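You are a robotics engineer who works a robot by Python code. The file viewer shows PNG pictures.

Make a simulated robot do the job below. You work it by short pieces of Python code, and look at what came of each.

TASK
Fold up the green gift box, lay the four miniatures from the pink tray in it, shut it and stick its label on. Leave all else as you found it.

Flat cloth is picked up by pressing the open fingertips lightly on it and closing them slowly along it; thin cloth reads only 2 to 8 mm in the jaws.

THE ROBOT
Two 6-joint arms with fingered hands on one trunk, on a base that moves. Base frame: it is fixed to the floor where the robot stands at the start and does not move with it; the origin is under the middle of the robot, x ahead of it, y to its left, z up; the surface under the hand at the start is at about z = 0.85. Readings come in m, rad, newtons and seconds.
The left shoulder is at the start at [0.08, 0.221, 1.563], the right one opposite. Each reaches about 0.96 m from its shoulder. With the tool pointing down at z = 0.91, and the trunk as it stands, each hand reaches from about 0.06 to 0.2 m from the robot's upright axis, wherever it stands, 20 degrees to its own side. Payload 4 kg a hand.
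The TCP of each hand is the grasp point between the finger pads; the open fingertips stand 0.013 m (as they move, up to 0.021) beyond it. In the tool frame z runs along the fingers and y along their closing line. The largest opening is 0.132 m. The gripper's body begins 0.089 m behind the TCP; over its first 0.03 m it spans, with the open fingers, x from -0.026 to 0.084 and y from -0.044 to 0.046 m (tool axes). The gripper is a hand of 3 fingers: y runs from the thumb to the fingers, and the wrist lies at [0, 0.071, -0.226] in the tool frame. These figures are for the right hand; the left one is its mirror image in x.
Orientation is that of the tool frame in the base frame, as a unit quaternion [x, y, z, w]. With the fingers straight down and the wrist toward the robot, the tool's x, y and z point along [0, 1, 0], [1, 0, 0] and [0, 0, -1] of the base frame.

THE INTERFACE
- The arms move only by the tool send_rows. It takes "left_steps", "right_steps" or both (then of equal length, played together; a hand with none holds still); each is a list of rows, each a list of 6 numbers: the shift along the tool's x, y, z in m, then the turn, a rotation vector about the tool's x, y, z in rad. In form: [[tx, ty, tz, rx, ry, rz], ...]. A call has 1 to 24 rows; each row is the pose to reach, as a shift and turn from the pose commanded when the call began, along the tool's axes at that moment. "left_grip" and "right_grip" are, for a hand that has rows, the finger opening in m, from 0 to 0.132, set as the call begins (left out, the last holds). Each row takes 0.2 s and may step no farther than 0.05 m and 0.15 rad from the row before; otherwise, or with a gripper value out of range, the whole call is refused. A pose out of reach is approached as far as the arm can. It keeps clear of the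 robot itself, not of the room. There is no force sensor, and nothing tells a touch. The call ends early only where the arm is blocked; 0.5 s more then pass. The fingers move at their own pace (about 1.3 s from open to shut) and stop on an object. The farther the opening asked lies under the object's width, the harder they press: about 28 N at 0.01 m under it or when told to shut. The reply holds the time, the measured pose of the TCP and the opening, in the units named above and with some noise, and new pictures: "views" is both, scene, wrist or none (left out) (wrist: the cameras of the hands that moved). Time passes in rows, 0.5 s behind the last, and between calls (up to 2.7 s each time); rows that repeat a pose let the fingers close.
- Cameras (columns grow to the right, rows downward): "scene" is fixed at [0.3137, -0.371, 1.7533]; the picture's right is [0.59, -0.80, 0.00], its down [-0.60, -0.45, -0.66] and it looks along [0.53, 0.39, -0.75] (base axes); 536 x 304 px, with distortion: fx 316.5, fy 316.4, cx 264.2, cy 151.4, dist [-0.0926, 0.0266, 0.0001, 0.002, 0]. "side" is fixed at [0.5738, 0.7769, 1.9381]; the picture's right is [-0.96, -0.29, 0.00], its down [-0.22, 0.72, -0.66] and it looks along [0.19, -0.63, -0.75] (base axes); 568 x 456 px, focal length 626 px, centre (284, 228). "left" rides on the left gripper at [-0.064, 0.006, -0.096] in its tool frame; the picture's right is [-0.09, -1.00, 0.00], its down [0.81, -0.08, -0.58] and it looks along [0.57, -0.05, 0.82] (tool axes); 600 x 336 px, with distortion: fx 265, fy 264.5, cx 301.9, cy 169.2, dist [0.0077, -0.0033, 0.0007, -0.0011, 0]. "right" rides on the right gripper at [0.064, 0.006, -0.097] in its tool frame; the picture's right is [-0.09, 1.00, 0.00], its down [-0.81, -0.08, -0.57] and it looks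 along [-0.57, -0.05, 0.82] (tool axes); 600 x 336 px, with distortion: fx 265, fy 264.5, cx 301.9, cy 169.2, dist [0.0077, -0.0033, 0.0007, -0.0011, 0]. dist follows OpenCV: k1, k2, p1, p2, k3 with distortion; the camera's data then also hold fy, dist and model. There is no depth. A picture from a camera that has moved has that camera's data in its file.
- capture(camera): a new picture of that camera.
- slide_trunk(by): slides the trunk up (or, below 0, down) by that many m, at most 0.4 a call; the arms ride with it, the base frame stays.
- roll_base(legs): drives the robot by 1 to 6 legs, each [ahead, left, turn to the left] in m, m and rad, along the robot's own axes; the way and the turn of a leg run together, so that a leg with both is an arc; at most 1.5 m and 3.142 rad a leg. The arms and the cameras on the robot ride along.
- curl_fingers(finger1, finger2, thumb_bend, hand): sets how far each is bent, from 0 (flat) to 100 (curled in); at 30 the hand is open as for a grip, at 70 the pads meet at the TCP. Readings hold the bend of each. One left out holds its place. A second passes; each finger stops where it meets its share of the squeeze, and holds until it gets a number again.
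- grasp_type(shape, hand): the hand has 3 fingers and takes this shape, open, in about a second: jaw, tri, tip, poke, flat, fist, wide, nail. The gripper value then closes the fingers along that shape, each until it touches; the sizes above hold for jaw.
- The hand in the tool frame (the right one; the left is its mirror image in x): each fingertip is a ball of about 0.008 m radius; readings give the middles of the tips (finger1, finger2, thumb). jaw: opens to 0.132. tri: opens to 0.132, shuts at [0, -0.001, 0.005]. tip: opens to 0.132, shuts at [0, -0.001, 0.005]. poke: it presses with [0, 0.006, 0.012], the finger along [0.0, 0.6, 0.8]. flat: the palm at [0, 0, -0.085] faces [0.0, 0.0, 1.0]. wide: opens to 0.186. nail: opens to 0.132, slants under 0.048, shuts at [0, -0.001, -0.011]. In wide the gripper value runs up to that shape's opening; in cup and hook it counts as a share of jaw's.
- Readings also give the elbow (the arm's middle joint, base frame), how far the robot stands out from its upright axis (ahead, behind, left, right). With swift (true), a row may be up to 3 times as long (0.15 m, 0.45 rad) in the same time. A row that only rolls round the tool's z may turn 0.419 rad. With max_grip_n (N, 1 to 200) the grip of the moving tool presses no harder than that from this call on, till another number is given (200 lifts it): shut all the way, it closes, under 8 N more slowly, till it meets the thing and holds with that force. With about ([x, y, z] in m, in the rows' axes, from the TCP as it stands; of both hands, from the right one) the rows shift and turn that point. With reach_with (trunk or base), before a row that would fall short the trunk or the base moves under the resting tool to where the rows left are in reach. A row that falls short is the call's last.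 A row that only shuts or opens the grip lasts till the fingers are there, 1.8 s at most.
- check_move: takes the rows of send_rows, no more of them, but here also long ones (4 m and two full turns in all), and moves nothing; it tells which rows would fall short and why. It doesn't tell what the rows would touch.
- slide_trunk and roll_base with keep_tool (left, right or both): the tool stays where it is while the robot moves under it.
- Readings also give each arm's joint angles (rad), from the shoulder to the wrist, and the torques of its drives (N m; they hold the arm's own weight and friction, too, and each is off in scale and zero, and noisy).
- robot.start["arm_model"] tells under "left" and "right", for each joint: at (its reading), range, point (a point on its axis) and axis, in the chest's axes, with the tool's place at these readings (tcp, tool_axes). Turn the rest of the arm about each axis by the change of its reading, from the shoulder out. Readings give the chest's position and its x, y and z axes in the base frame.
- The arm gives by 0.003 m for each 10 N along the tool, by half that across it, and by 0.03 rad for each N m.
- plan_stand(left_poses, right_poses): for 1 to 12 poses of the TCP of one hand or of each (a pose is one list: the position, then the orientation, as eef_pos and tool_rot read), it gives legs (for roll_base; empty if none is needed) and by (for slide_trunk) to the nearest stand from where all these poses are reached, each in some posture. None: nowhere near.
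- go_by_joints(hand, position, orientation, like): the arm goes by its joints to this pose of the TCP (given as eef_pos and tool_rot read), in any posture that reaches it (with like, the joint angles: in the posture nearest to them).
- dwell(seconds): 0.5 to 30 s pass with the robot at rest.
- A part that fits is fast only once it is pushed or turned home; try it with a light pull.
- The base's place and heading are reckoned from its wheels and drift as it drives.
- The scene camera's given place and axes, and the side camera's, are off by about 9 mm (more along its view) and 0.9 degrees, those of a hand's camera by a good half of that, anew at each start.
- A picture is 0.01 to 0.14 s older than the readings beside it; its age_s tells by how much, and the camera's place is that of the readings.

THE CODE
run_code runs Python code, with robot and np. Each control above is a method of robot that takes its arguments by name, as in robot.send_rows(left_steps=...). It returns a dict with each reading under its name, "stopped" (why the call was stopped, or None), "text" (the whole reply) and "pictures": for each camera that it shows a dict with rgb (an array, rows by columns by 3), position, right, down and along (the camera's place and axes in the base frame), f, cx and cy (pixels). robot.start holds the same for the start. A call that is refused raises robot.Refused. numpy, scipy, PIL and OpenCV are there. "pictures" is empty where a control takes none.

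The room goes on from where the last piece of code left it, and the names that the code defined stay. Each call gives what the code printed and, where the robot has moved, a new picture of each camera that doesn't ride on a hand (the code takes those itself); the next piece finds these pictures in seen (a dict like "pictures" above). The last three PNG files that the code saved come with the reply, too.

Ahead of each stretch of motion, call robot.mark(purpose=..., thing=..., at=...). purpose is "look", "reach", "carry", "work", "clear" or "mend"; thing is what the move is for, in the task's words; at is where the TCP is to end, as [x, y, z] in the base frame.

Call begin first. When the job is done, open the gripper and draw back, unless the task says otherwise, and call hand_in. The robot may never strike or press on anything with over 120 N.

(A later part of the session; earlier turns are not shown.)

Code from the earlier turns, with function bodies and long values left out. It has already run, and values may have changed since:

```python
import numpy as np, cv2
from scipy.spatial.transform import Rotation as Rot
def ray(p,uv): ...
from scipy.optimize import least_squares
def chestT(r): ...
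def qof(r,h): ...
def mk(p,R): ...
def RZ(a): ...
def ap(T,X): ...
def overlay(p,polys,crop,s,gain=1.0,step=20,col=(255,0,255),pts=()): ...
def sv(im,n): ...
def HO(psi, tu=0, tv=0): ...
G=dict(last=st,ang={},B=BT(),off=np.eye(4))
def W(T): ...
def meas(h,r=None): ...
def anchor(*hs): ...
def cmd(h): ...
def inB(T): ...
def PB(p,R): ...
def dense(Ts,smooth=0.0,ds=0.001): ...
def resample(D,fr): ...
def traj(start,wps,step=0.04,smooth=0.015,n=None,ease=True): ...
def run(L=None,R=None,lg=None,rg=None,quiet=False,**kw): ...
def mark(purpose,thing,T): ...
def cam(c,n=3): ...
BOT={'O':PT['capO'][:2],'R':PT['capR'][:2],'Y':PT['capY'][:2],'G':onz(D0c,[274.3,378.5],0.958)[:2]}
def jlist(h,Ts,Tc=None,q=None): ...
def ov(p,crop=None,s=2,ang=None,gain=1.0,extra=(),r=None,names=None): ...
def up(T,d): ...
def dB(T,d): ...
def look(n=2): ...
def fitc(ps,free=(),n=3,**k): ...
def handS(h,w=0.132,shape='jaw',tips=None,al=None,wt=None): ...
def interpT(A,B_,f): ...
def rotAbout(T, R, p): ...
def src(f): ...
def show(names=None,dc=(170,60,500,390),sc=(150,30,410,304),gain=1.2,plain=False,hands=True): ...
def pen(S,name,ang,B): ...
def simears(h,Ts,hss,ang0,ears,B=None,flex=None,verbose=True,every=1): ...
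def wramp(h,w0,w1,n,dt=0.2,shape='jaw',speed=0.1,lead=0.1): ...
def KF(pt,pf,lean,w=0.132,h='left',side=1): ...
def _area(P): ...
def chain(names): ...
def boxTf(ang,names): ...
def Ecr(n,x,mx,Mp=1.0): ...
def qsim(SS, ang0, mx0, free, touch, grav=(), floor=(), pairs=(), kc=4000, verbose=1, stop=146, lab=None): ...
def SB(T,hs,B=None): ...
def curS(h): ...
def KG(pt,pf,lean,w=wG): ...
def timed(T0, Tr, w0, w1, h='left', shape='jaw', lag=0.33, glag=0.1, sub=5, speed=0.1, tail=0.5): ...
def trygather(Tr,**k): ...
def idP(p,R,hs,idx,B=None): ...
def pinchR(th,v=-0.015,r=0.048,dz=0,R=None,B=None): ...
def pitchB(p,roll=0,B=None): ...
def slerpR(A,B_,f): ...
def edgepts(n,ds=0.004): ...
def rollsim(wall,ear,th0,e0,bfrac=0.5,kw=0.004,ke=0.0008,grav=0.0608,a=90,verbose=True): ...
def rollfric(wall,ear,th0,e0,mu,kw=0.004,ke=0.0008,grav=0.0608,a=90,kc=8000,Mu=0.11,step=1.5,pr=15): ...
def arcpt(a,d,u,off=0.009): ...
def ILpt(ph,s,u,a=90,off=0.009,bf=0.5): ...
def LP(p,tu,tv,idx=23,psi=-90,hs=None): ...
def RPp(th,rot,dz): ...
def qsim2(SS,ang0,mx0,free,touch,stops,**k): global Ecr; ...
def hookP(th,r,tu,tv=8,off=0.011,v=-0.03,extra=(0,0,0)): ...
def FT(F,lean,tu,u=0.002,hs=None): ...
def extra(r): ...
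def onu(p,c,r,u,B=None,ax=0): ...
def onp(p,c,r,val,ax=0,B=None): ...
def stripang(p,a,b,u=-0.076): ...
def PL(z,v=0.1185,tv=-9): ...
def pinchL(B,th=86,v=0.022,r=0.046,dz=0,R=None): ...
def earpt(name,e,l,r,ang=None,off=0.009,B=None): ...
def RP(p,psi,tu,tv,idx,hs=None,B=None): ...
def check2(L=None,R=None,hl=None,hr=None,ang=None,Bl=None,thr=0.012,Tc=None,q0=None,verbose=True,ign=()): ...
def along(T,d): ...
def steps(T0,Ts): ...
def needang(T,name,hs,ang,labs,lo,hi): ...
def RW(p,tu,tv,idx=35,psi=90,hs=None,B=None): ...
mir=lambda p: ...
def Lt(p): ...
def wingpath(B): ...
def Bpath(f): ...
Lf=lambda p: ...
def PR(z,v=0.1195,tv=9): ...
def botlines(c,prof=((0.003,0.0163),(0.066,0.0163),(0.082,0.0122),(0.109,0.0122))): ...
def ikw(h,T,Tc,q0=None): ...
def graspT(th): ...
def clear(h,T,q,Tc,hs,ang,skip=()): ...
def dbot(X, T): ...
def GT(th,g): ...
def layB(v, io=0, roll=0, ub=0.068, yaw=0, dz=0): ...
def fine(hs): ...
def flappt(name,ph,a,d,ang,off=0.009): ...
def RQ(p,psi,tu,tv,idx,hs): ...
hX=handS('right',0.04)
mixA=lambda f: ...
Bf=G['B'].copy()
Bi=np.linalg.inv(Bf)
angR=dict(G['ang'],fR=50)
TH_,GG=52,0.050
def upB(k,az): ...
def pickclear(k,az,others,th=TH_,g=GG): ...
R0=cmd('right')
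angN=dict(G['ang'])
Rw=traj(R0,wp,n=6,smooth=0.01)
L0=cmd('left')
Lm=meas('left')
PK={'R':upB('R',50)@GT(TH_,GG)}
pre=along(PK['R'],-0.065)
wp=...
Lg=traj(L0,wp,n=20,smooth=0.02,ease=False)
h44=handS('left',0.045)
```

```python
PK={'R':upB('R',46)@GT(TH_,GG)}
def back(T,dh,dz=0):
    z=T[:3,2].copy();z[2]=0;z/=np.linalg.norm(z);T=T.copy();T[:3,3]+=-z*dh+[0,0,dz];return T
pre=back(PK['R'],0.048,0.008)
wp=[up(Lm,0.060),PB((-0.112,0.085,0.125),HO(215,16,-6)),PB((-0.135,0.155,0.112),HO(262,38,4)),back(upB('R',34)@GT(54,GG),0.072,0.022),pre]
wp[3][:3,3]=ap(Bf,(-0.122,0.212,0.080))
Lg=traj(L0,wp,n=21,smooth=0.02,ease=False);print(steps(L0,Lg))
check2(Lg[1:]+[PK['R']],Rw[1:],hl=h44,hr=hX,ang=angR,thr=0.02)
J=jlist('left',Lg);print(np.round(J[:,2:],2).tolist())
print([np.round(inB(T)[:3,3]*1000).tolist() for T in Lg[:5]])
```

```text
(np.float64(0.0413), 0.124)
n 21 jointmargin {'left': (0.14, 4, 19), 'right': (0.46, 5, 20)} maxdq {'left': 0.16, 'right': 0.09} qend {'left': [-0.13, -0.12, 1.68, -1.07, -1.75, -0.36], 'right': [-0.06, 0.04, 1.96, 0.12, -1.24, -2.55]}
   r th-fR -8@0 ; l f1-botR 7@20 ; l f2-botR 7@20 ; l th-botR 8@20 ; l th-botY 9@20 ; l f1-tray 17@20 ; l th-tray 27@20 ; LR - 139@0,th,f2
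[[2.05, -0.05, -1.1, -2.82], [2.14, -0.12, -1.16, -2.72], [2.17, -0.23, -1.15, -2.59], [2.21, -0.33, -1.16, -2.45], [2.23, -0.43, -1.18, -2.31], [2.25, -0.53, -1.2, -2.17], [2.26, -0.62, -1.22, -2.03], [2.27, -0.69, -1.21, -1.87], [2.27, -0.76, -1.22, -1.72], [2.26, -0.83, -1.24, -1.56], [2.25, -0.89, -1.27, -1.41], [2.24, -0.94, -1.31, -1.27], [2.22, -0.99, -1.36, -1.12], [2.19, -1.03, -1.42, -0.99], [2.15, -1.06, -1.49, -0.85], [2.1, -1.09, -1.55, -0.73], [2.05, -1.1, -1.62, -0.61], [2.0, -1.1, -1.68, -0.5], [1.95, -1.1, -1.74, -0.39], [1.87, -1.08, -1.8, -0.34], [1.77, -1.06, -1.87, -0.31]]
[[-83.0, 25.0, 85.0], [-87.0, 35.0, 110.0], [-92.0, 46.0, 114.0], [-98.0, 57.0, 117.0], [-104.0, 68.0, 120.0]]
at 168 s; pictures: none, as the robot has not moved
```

```python
mark('clear','right flap of the lid of the green gift box',Rw[-1])
r=run(R=Rw)
Lg=[up(Lm,0.002)]+traj(up(Lm,0.002),wp,n=20,smooth=0.02,ease=False);print(steps(L0,Lg))
Lg[-1]=pre
mark('reach','red miniature',PK['R'])
r=run(L=Lg,lg=0.045)
G['ang'].update(fR=52)
ps=look();fitc(ps,('F','B','lid','fR','SL','SR'),n=3);show(gain=1.2,hands=False)
def botpolys(T):
    o=[];a=np.linspace(0,2*np.pi,20)
    for z,rr in((0,0.016),(0.066,0.016),(0.086,0.0123),(0.108,0.0123)): o.append(ap(T,np.c_[rr*np.cos(a),rr*np.sin(a),np.full(20,z)]))
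    return o
sv(overlay(G['ps']['left'],[x for k in BOT for x in botpolys(upB(k,0))],(0,0,600,336),2.6,1.1),'b.png')
```

```text
right t 170.1 pos [  -4.6 -208.7  144.5] err [ 0.9 -1.9  0.8] rot [-0.   0.3  0.2] w 0.0389 tips [[-34.1, -206.3, 137.2], [-26.1, -186.4, 147.8], [22.6, -217.1, 137.5]] q [-0.06  0.04  1.97  0.12 -1.25 -2.55] tq [ 0.2   9.6   6.95 -0.04  0.46  0.06]
(np.float64(0.043), 0.129)
left t 174.9 pos [-94.9 233.2  64.9] err [-0.7  1.6  1.1] rot [-0.1  0.1  0.4] w 0.0456 tips [[-75.5, 209.7, 52.9], [-65.4, 220.7, 71.2], [-116.2, 257.0, 62.1]] q [-0.26 -0.21  1.79 -1.06 -1.87 -0.31] tq [ 1.05  4.5   7.24 -0.81 -0.19  0.15]
fit: shift [-4.7 96.4  0. ] rot [0.   0.   2.26] {'F': (83.9, 66), 'B': (88.4, 24), 'lid': (10.5, 0), 'fR': (53.2, 42), 'SL': (88.2, 20), 'SR': (84.9, 40)} med 0.48 539
fit: shift [-5.4 96.8  0. ] rot [0.   0.   1.83] {'F': (83.2, 65), 'B': (96.4, 25), 'lid': (-0.3, 0), 'fR': (47.9, 55), 'SL': (88.5, 18), 'SR': (84.4, 41)} med 0.48 578
fit: shift [-7.8 96.3  0. ] rot [0.   0.   0.58] {'F': (85.0, 71), 'B': (103.9, 30), 'lid': (-11.3, 0), 'fR': (50.6, 119), 'SL': (88.4, 18), 'SR': (84.0, 39)} med 0.42 674
at 175 s; pictures: scene, side, a.png, b.png
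```

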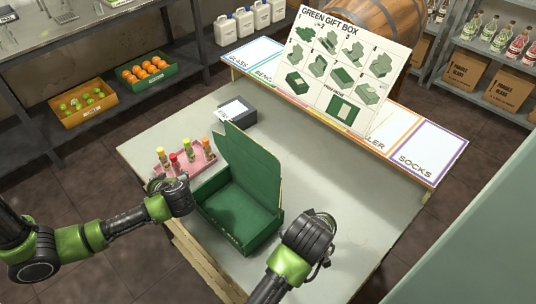

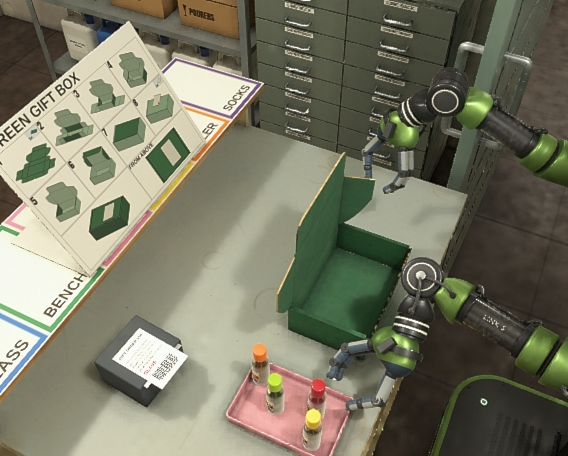

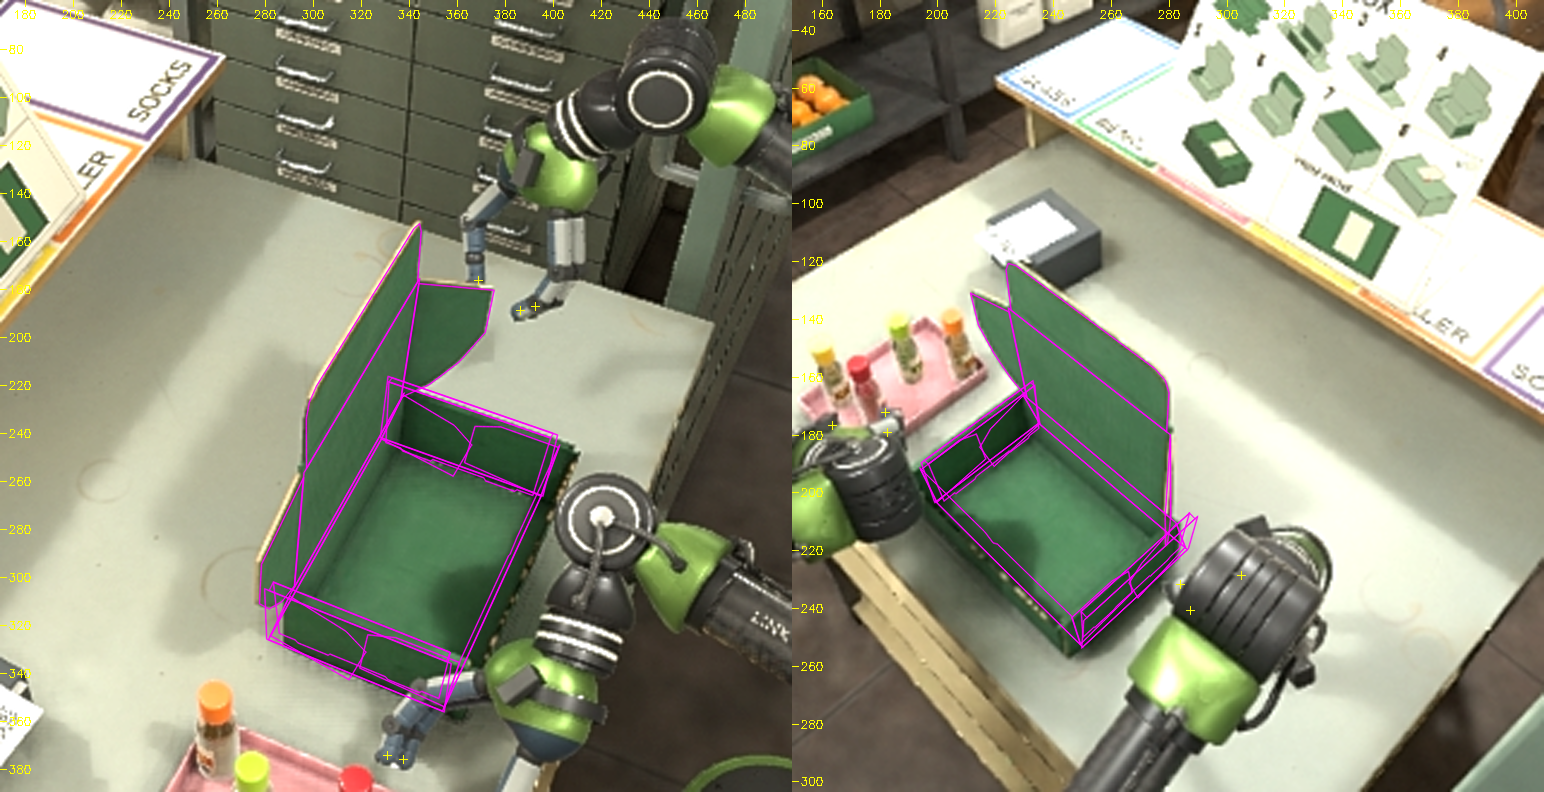

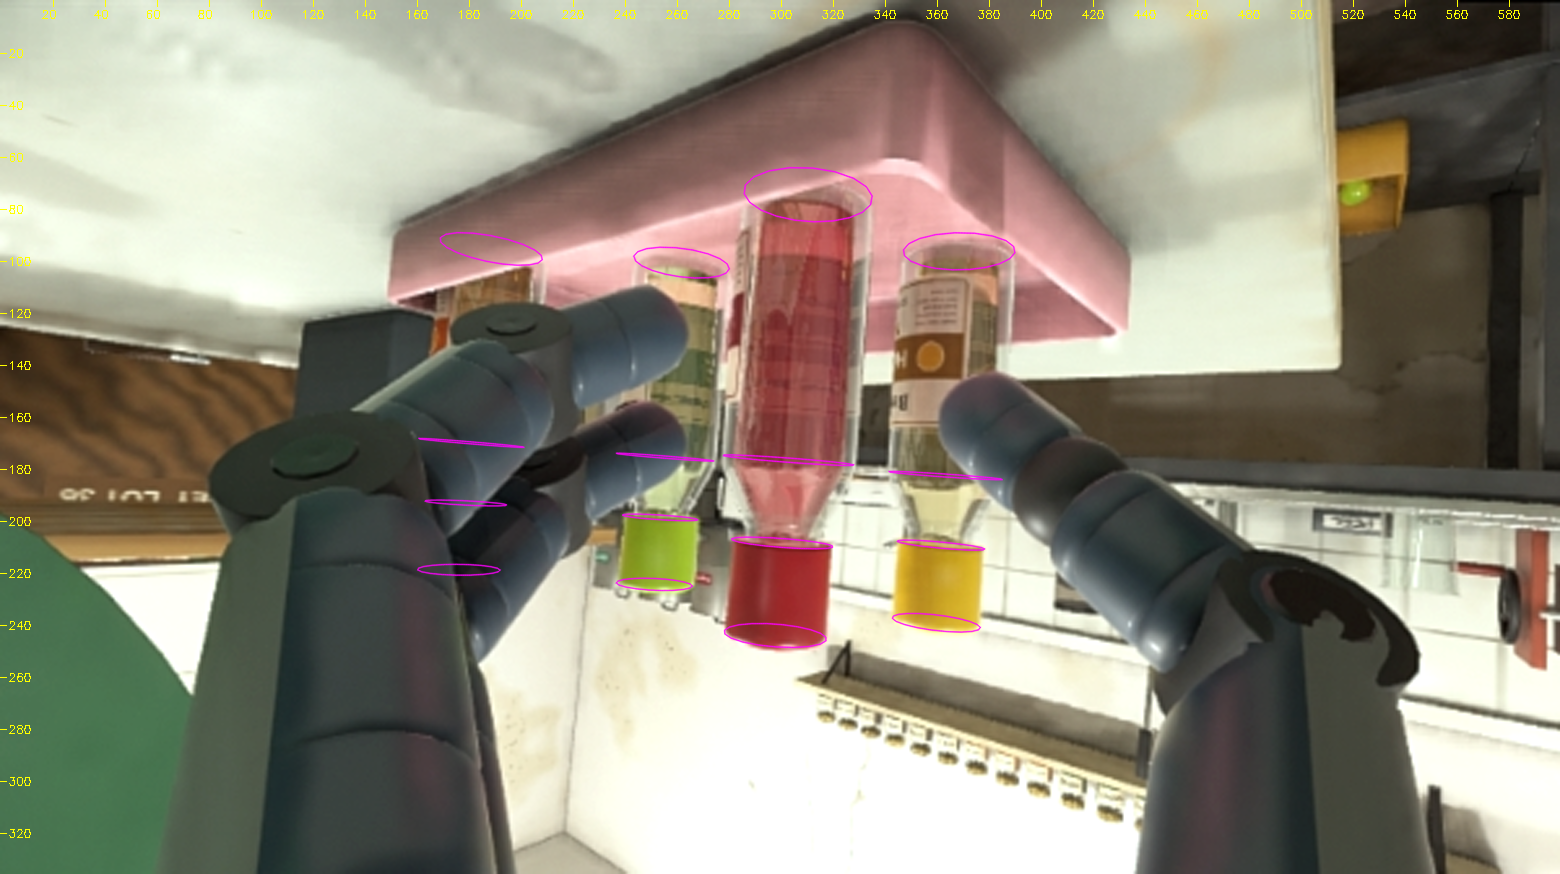

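```python
G['B']=Bf@mk([-0.022,0.005,0],RZ(-1.3));G['ang'].update(F=85,B=91,lid=1,fR=52,SL=88.5,SR=88.5)
fitc(ps,(),n=3);fitc(ps,('F','B','lid','fR','SL','SR'),n=3);show(gain=1.2,hands=False)
print(np.round((Bi@G['B'])[:3,3]*1000,1))
sv(ov(G['ps']['right'],s=2.4,gain=1.3),'b.png')
```

```text
fit: shift [-26.8  96.2   0. ] rot [0.   0.   0.58] {} med 0.37 718
fit: shift [-26.8  96.2   0. ] rot [0.   0.   0.57] {} med 0.38 715
fit: shift [-26.8  96.2   0. ] rot [0.   0.   0.57] {} med 0.38 719
fit: shift [-27.2  96.1   0. ] rot [0.   0.   0.48] {'F': (85.8, 76), 'B': (89.9, 55), 'lid': (2.8, 0), 'fR': (50.8, 123), 'SL': (88.5, 25), 'SR': (88.9, 63)} med 0.36 740
fit: shift [-27.2  96.1   0. ] rot [0.   0.   0.48] {'F': (85.8, 76), 'B': (89.9, 55), 'lid': (2.7, 0), 'fR': (50.8, 123), 'SL': (88.5, 25), 'SR': (88.9, 63)} med 0.37 733
fit: shift [-27.2  96.2   0. ] rot [0.   0.   0.47] {'F': (85.8, 76), 'B': (89.9, 55), 'lid': (2.7, 0), 'fR': (50.8, 124), 'SL': (88.5, 25), 'SR': (88.9, 63)} med 0.37 740
[-24.9   6.2   0. ]
at 175 s; pictures: a.png, b.png
```

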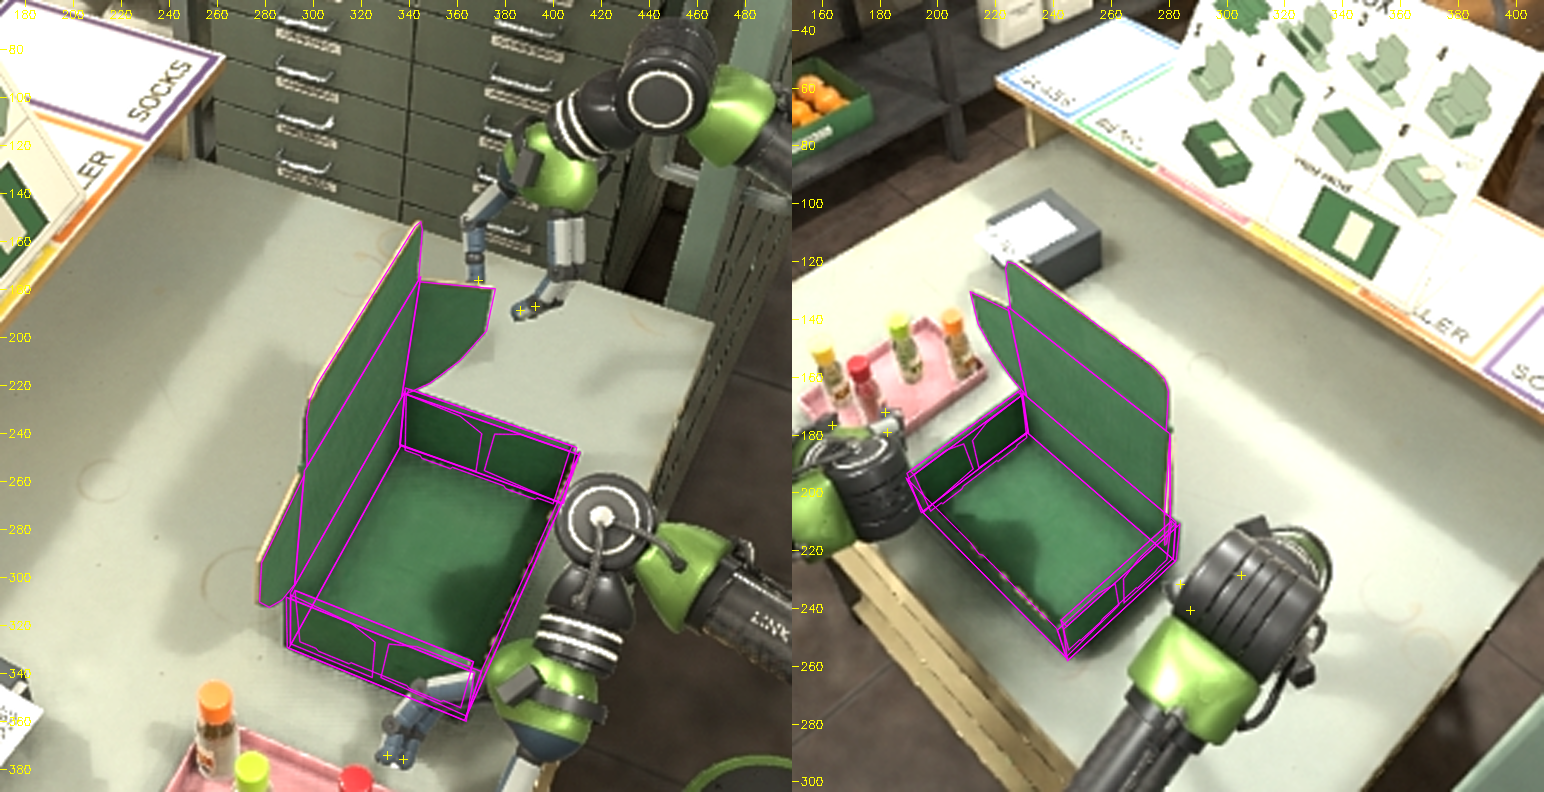

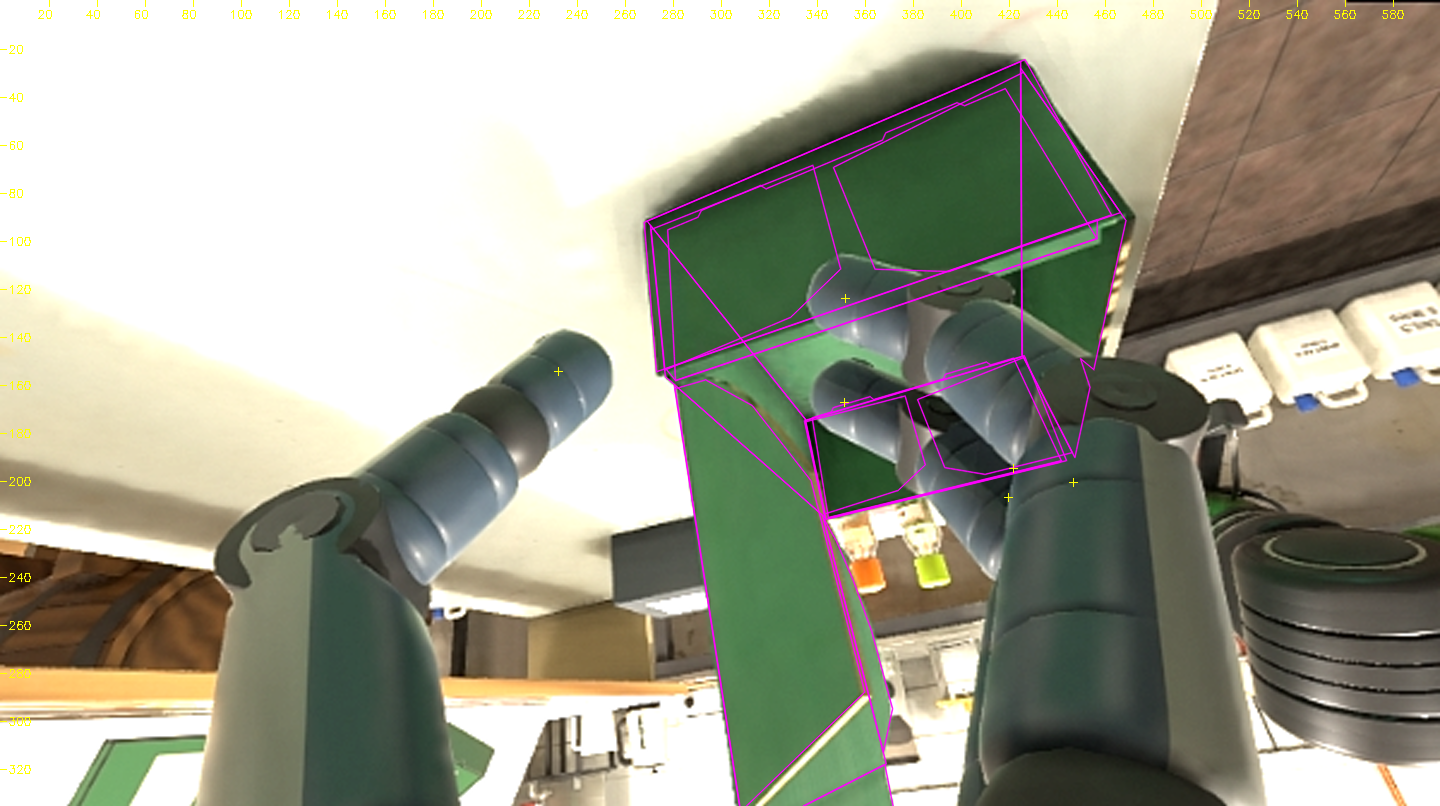

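```python
Bf=G['B'].copy();Bi=np.linalg.inv(Bf);angR=dict(G['ang'])
anchor('left');L0=cmd('left')
La=traj(L0,[PK['R']],n=3,smooth=0)
check2(La,hl=h44,ang=angR,thr=0.02)
def withbot(hs,Gt):
    zs=np.linspace(0.014,0.096,9);c=ap(np.linalg.inv(Gt),np.c_[np.zeros(9),np.zeros(9),zs]);rr=np.where(zs<0.075,0.0175,0.014)
    return np.vstack([hs[0],np.c_[c,rr]]),np.r_[hs[1],['bottle']*9]
hH=withbot(handS('left',0.032),GT(TH_,GG))
PL1=layB(0.069,6,-24)@GT(TH_,GG)
def carry(Tg,Tp,first,n=None):
    wp=[up(Tg,0.03)]+first+[PB((-0.030,0.140,0.158),HO(365,57,4)),PB((-0.035,0.5*inB(Tp)[1,3]+0.04,0.140),HO(415,46,6)),along(Tp,-0.085),along(Tp,-0.03)]
    return wp
wp=carry(PK['R'],PL1,[PB((-0.045,0.225,0.135),HO(335,53,26))])
Lc_=traj(PK['R'],wp,step=0.046,smooth=0.015);print(len(Lc_),steps(PK['R'],Lc_))
BOTall=dict(BOT);BOT.pop('R')
check2(Lc_+[PL1],hl=hH,ang=angR,thr=0.02,q0={'left':jlist('left',La)[-1],'right':qof(G['last'],'right')})
print(np.round(jlist('left',La+Lc_)[:,3:],2).tolist())
```

```text
n 3 jointmargin {'left': (0.18, 4, 0), 'right': (0.46, 5, 2)} maxdq {'left': 0.04, 'right': 0.0} qend {'left': [-0.13, -0.12, 1.68, -1.07, -1.75, -0.36], 'right': [-0.06, 0.04, 1.96, 0.12, -1.24, -2.55]}
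   l f2-botR 6@1 ; l f1-botR 7@2 ; l th-botR 8@2 ; l th-botY 9@2 ; l f1-tray 17@2 ; l th-tray 27@2 ; LR - 218@0,wrist,f2
23 (np.float64(0.0345), 0.134)
n 24 jointmargin {'left': (0.24, 4, 0), 'right': (0.46, 5, 23)} maxdq {'left': 0.19, 'right': 0.0} qend {'left': [-0.18, -0.1, 1.76, 0.29, -1.21, 1.37], 'right': [-0.06, 0.04, 1.96, 0.12, -1.24, -2.55]}
   l bottle-base -0@23 ; l bottle-table 2@23 ; l th-base 3@23 ; l bottle-F 5@20 ; l f2-IL 5@23 ; l th-table 5@23 ; l bottle-B 6@23 ; l bottle-tray 6@0 ; l f2-TL 6@23 ; l f2-eFL 10@23 ; l f2-eBL 12@23 ; l f1-TL 12@23 ; l f1-IL 12@23 ; l f2-SL 13@23 ; l th-botY 14@0 ; l f2-base 17@23 ; l f1-eBL 17@23 ; l f2-table 19@23 ; l body-F 19@23 ; l f1-SL 20@23 ; l bottle-botY 23@0 ; LR - 166@21,body,f2
[[-1.06, -1.83, -0.33], [-1.07, -1.79, -0.35], [-1.07, -1.75, -0.36], [-1.07, -1.77, -0.42], [-0.99, -1.72, -0.43], [-0.89, -1.65, -0.42], [-0.79, -1.57, -0.41], [-0.68, -1.53, -0.39], [-0.57, -1.58, -0.34], [-0.46, -1.62, -0.29], [-0.35, -1.65, -0.22], [-0.24, -1.67, -0.15], [-0.13, -1.68, -0.08], [-0.02, -1.67, 0.0], [0.06, -1.69, 0.13], [0.13, -1.7, 0.26], [0.2, -1.7, 0.4], [0.27, -1.68, 0.53], [0.34, -1.66, 0.65], [0.4, -1.62, 0.77], [0.42, -1.55, 0.93], [0.36, -1.48, 1.11], [0.3, -1.42, 1.3], [0.24, -1.37, 1.48], [0.25, -1.3, 1.47], [0.26, -1.26, 1.43]]
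at 175 s; pictures: none, as the robot has not moved
```

```python
r=run(L=La)
r=run(L=[cmd('left')],lg=0.02);print(r['left_bend'],r['left_fingertips'])
pl=cam('left',2);psd=cam('side',2)
Bo=meas('left')@np.linalg.inv(GT(TH_,GG))
sv(overlay(pl,botpolys(Bo),(0,0,600,336),2.6,1.1),'b.png');sv(overlay(psd,botpolys(Bo),(250,330,400,456),7,1.1),'a.png')
```

```text
left t 176.5 pos [-42.7 257.9  53.7] err [-0.  -0.9 -2.1] rot [ 0.2 -0.1 -0.1] w 0.0456 tips [[-22.8, 234.8, 41.6], [-13.0, 245.9, 60.0], [-64.4, 281.3, 51.0]] q [-0.13 -0.14  1.69 -1.07 -1.74 -0.35] tq [ 0.68  4.98  7.85 -0.93 -0.09  0.19]
left t 177.8 pos [-42.3 258.4  54.7] err [ 0.4 -0.5 -1.1] rot [ 0.3  0.1 -0. ] w 0.0308 tips [[-30.0, 241.4, 42.3], [-18.7, 252.2, 61.4], [-56.1, 273.4, 53.4]] q [-0.13 -0.14  1.69 -1.07 -1.74 -0.35] tq [ 0.59  5.49  8.13 -1.14 -0.06  0.3 ]
[62.0, 62.0, 61.0] [[-0.0123, 0.0206, 0.0042], [0.0123, 0.0215, 0.0048], [0.0, -0.0203, 0.0022]]
at 178 s; pictures: scene, side, b.png, a.png
```

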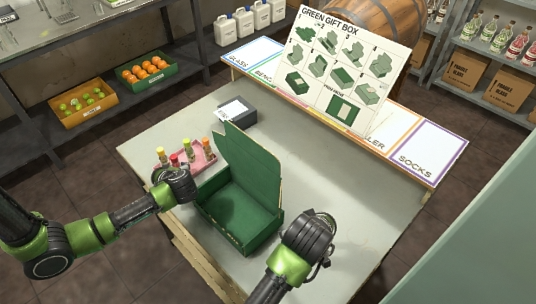

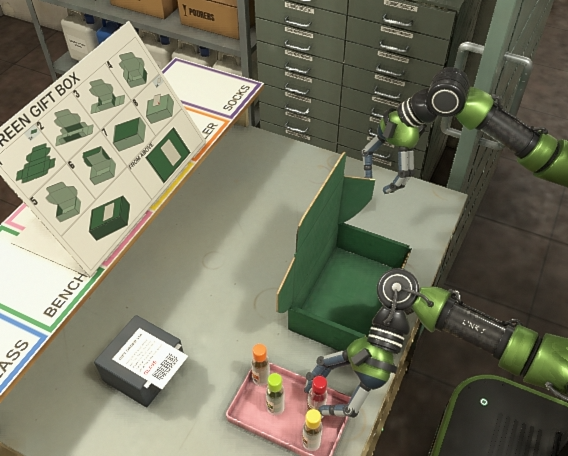

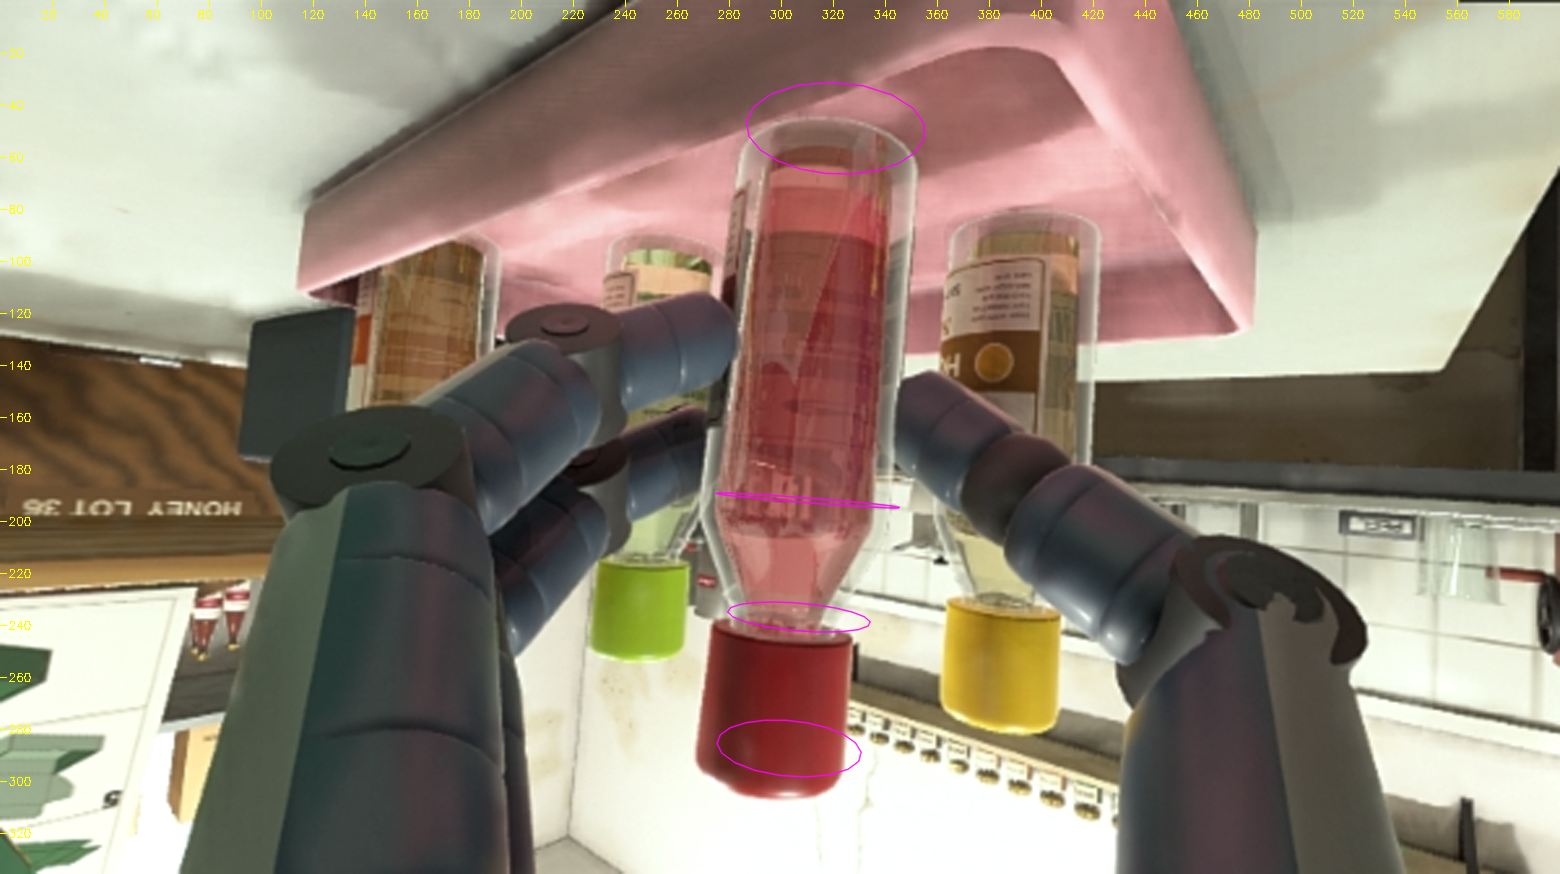

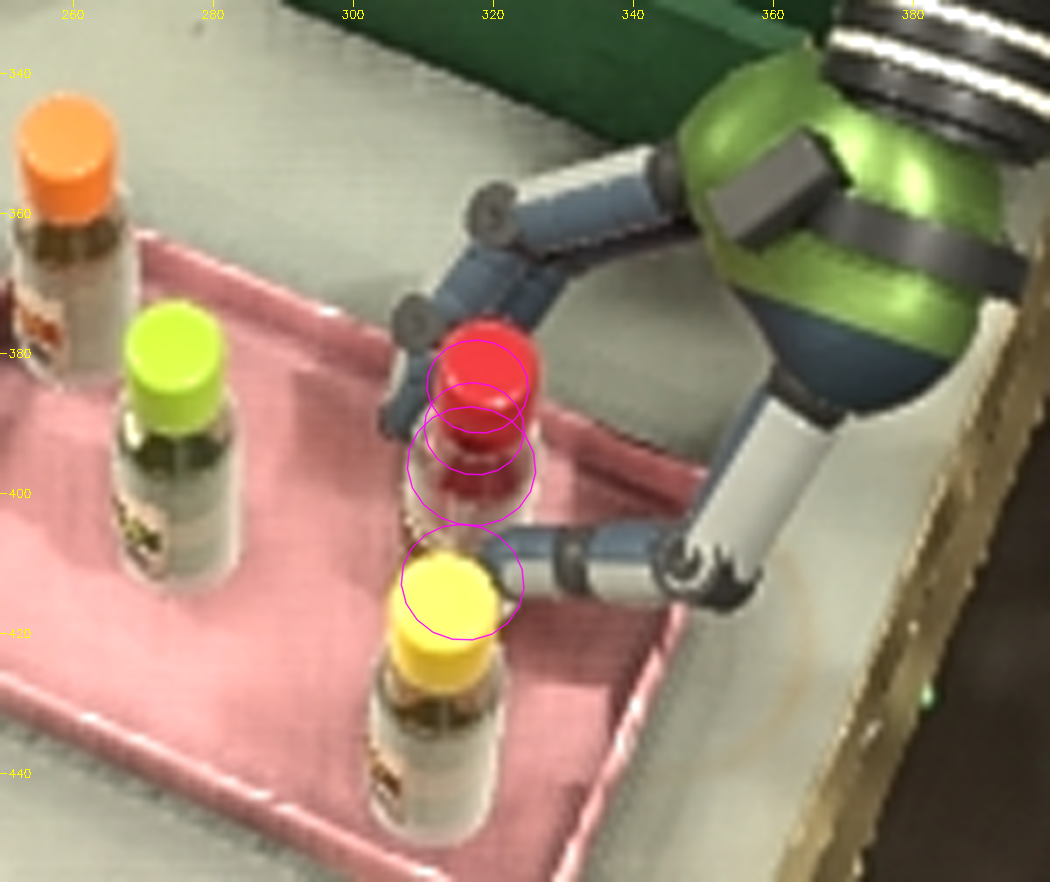

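```python
def sdcyl(Y,z0,z1,r_):
    d=np.stack([np.hypot(Y[:,0],Y[:,1])-r_,np.maximum(z0-Y[:,2],Y[:,2]-z1)],1);return np.linalg.norm(np.maximum(d,0),axis=1)+np.minimum(d.max(1),0)
def sdbot(X,T):
    Y=ap(np.linalg.inv(T),X);return np.minimum(sdcyl(Y,0.002,0.066,0.014)-0.002,sdcyl(Y,0.087,0.107,0.0113)-0.001)
def fitbot(T0,sil,caps=()):
    def Tq(x): return T0@mk([0,0,0.05],np.eye(3))@mk(x[:3],Rot.from_rotvec([x[3]*20,x[4]*20,0]).as_matrix())@mk([0,0,-0.05],np.eye(3))
    def rs(x):
        T=Tq(x);o=[]
        for p,uv in sil:
            d=ray(p,uv);c=np.linalg.norm(T[:3,3]-p['position']);t=np.linspace(c-0.12,c+0.12,1200);o.append(sdbot(p['position']+t[:,None]*d,T).min())
        for p,uv in caps:
            d=ray(p,uv);e=ap(T,[0,0,0.108])-p['position'];o+=list((e-d*(e@d))*0.5)
        return np.r_[o,x*0.08]*1000
    s=least_squares(rs,np.zeros(5),diff_step=None,x_scale=0.001);print('shift',np.round(s.x[:3]*1000,1),'tilt',np.round(np.degrees(s.x[3:]*20),1),'res',np.round(s.fun[:-5],1));return Tq(s.x)
Bo2=fitbot(Bo,[(pl,np.array(u)/2.6-0.5) for u in((697,752),(845,770),(775,798),(738,155),(917,175),(825,117),(702,470),(893,480))],[(psd,(319.6,381.2))])
G1=np.linalg.inv(Bo2)@meas('left');print(np.round(G1,4),np.round(GT(TH_,GG),4))
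sv(overlay(pl,botpolys(Bo2),(200,0,420,336),3,1.1),'b.png')
```

```text
shift [ 0.  -1.8  3.3] tilt [ 1.3 -4.3] res [-0.1 -0.1 -0.4  0.5  0.5 -0.5  0.5  0.4  0.2  0.1 -0. ]
[[ 0.673   0.0009  0.7396 -0.0036]
 [ 0.0177 -0.9997 -0.0149  0.0018]
 [ 0.7394  0.0232 -0.6728  0.0497]
 [ 0.      0.      0.      1.    ]] [[ 0.6157  0.      0.788  -0.0035]
 [ 0.     -1.      0.      0.    ]
 [ 0.788   0.     -0.6157  0.0528]
 [ 0.      0.      0.      1.    ]]
at 178 s; pictures: b.png
```

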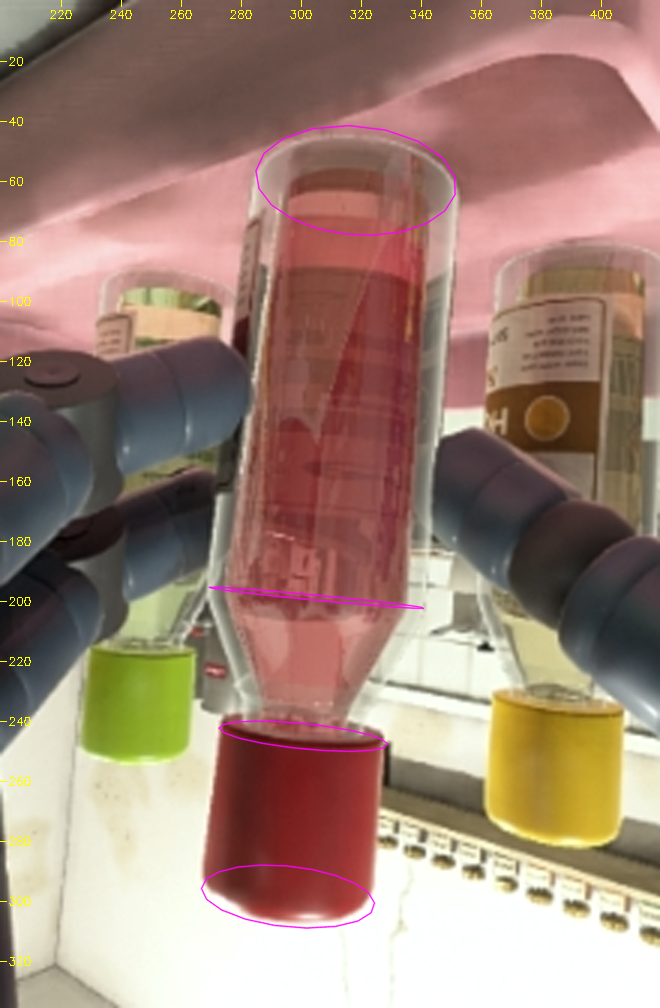

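```python
def carry(Tg,Tp,first,hov=0.02):
    return [up(Tg,0.03)]+first+[PB((-0.020,0.135,0.158),HO(368,57,4)),PB((-0.020,0.55*inB(Tp)[1,3]+0.035,0.143),HO(420,45,8)),dB(Tp,(-0.016,-0.006,0.085)),dB(Tp,(-0.008,-0.002,hov))]
r=G['last'];hH=withbot(handS('left',0.031,tips=r['left_fingertips']),G1)
PL1=layB(0.068,7,-24)@G1;print(np.round(inB(PL1),3))
L0=cmd('left')
wp=carry(L0,PL1,[PB((-0.025,0.220,0.135),HO(337,53,26))])
Lc_=traj(L0,wp,step=0.049,smooth=0.015);print(len(Lc_),steps(L0,Lc_))
check2(Lc_[1:],hl=hH,ang=angR,thr=0.02)
check2([PL1],hl=handS('left',0.039),ang=angR,thr=0.015,q0={'left':jlist('left',Lc_)[-1],'right':qof(G['last'],'right')})
```

```text
[[-0.81   0.026  0.586  0.019]
 [ 0.258  0.914  0.314  0.065]
 [-0.527  0.406 -0.747  0.026]
 [ 0.     0.     0.     1.   ]]
22 (np.float64(0.0373), 0.14)
n 21 jointmargin {'left': (0.28, 4, 0), 'right': (0.46, 5, 20)} maxdq {'left': 0.18, 'right': 0.0} qend {'left': [-0.2, -0.14, 1.84, 0.28, -1.18, 1.37], 'right': [-0.06, 0.04, 1.96, 0.12, -1.24, -2.55]}
   l f2-TL 12@20 ; l f2-IL 12@20 ; l bottle-B 14@20 ; l f2-eFL 17@20 ; l f2-eBL 19@20 ; l f1-IL 20@20 ; l f1-TL 20@20 ; l f2-SL 20@20 ; l th-botY 28@0 ; l bottle-tray 30@0 ; LR - 172@19,body,f2
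n 1 jointmargin {'left': (0.8, 2, 0), 'right': (0.46, 5, 0)} maxdq {'left': 0.0, 'right': 0.0} qend {'left': [-0.19, -0.12, 1.77, 0.29, -1.13, 1.34], 'right': [-0.06, 0.04, 1.96, 0.12, -1.24, -2.55]}
   l th-base 2@0 ; l th-table 4@0 ; l f2-IL 6@0 ; l f2-TL 8@0 ; l f2-eFL 11@0 ; l f2-eBL 12@0 ; l f1-IL 13@0 ; l f1-TL 13@0 ; l f2-SL 14@0 ; LR - 174@0,body,f2
at 178 s; pictures: none, as the robot has not moved
```

```python
mark('carry','red miniature',PL1)
r=run(L=Lc_);print(r['left_bend'],r['left_fingertips'])
ps=look();fitc(ps,('F','B','lid'),n=2)
pl=G['ps']['left'];psd=G['ps']['side'];Bo=meas('left')@np.linalg.inv(G1)
sv(overlay(pl,botpolys(Bo),(0,0,600,336),2.6,1.4),'b.png');show(hands=False)
```

```text
left t 183.0 pos [ 9.2 60.5 45.8] err [-1.8 -2.4 -0.7] rot [ 0.1  0.3 -0.5] w 0.0304 tips [[22.4, 77.3, 57.5], [2.7, 84.3, 44.3], [8.9, 42.2, 36.1]] q [-0.21 -0.16  1.86  0.28 -1.18  1.37] tq [ 0.18  6.63  8.67 -0.03  0.7  -0.02]
[63.0, 62.0, 61.0] [[-0.0123, 0.0206, 0.0042], [0.0124, 0.0209, 0.0047], [0.0005, -0.0206, 0.0014]]
fit: shift [-25.8  96.1   0. ] rot [0.   0.   0.43] {'F': (85.7, 91), 'B': (90.6, 70), 'lid': (2.1, 0)} med 0.42 774
fit: shift [-25.8  96.1   0. ] rot [0.   0.   0.44] {'F': (85.6, 91), 'B': (90.7, 68), 'lid': (2.0, 0)} med 0.42 775
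at 183 s; pictures: scene, side, b.png, a.png
```

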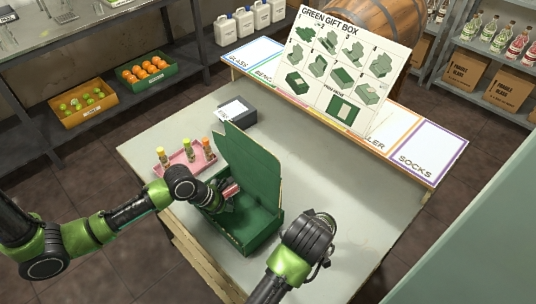

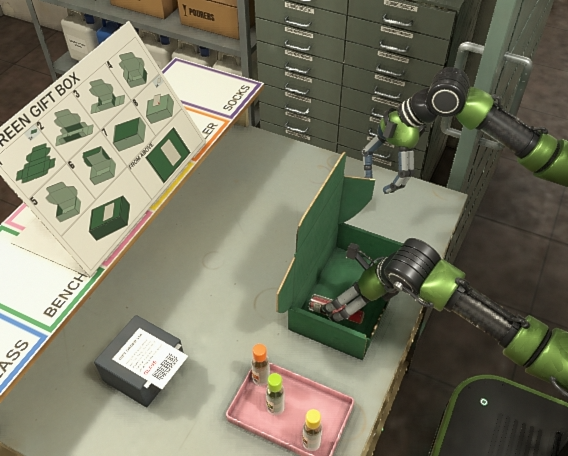

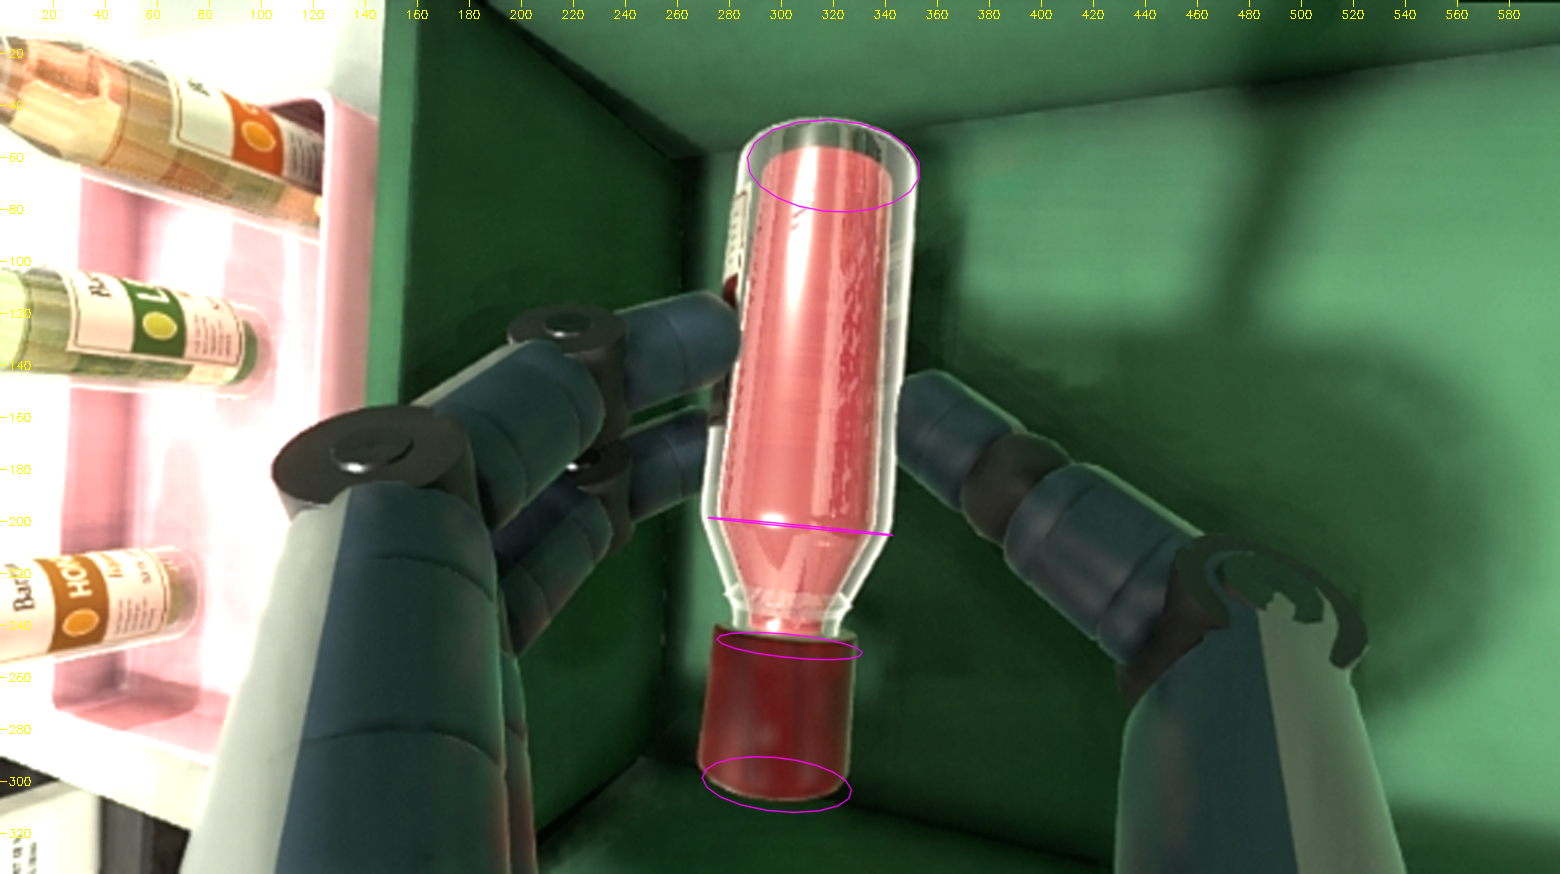

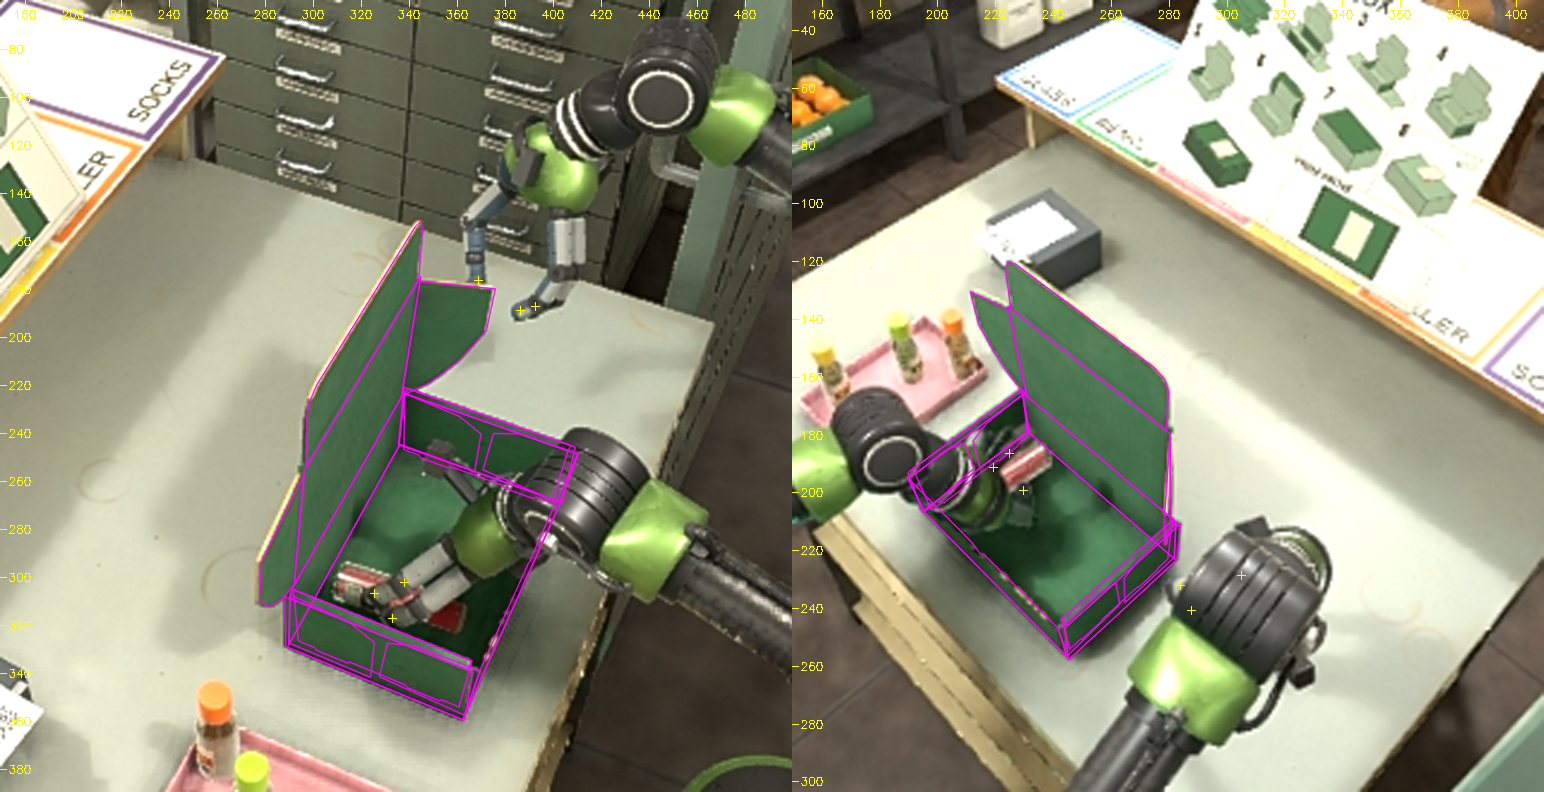

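```python
Bf=G['B'].copy();Bi=np.linalg.inv(Bf);angR=dict(G['ang'])
anchor('left');L0=cmd('left')
PL1=layB(0.070,6.5,-24,ub=0.066,dz=-0.0003)@G1
r=run(L=[interpT(L0,PL1,0.55),interpT(L0,PL1,0.9),PL1])
mark('clear','red miniature',PL1)
r=run(L=[PL1],lg=0.039);print(r['left_bend'],r['left_fingertips'])
ps=look();pl=G['ps']['left']
sv(overlay(pl,botpolys(layB(0.070,0,ub=0.066)),(0,0,600,336),2.6,1.4),'b.png')
```

```text
left t 184.3 pos [17.4 67.8 26.7] err [0.5 0.9 0.9] rot [0.1 0.1 0.1] w 0.0302 tips [[29.6, 84.2, 38.3], [11.2, 90.5, 25.6], [18.6, 48.0, 15.0]] q [-0.19 -0.14  1.78  0.29 -1.12  1.34] tq [0.47 6.08 8.04 0.01 0.45 0.02]
left t 185.9 pos [18.1 66.9 27.8] err [ 1.1 -0.   2. ] rot [-0.   0.1  0. ] w 0.0377 tips [[30.7, 87.3, 41.0], [11.0, 94.5, 29.1], [18.8, 44.5, 16.2]] q [-0.19 -0.14  1.78  0.29 -1.12  1.34] tq [0.05 4.92 6.99 0.35 0.07 0.07]
[60.0, 60.0, 58.0] [[-0.012, 0.0243, 0.0041], [0.0121, 0.0256, 0.0035], [-0.0001, -0.0251, 0.002]]
at 186 s; pictures: scene, side, b.png
```

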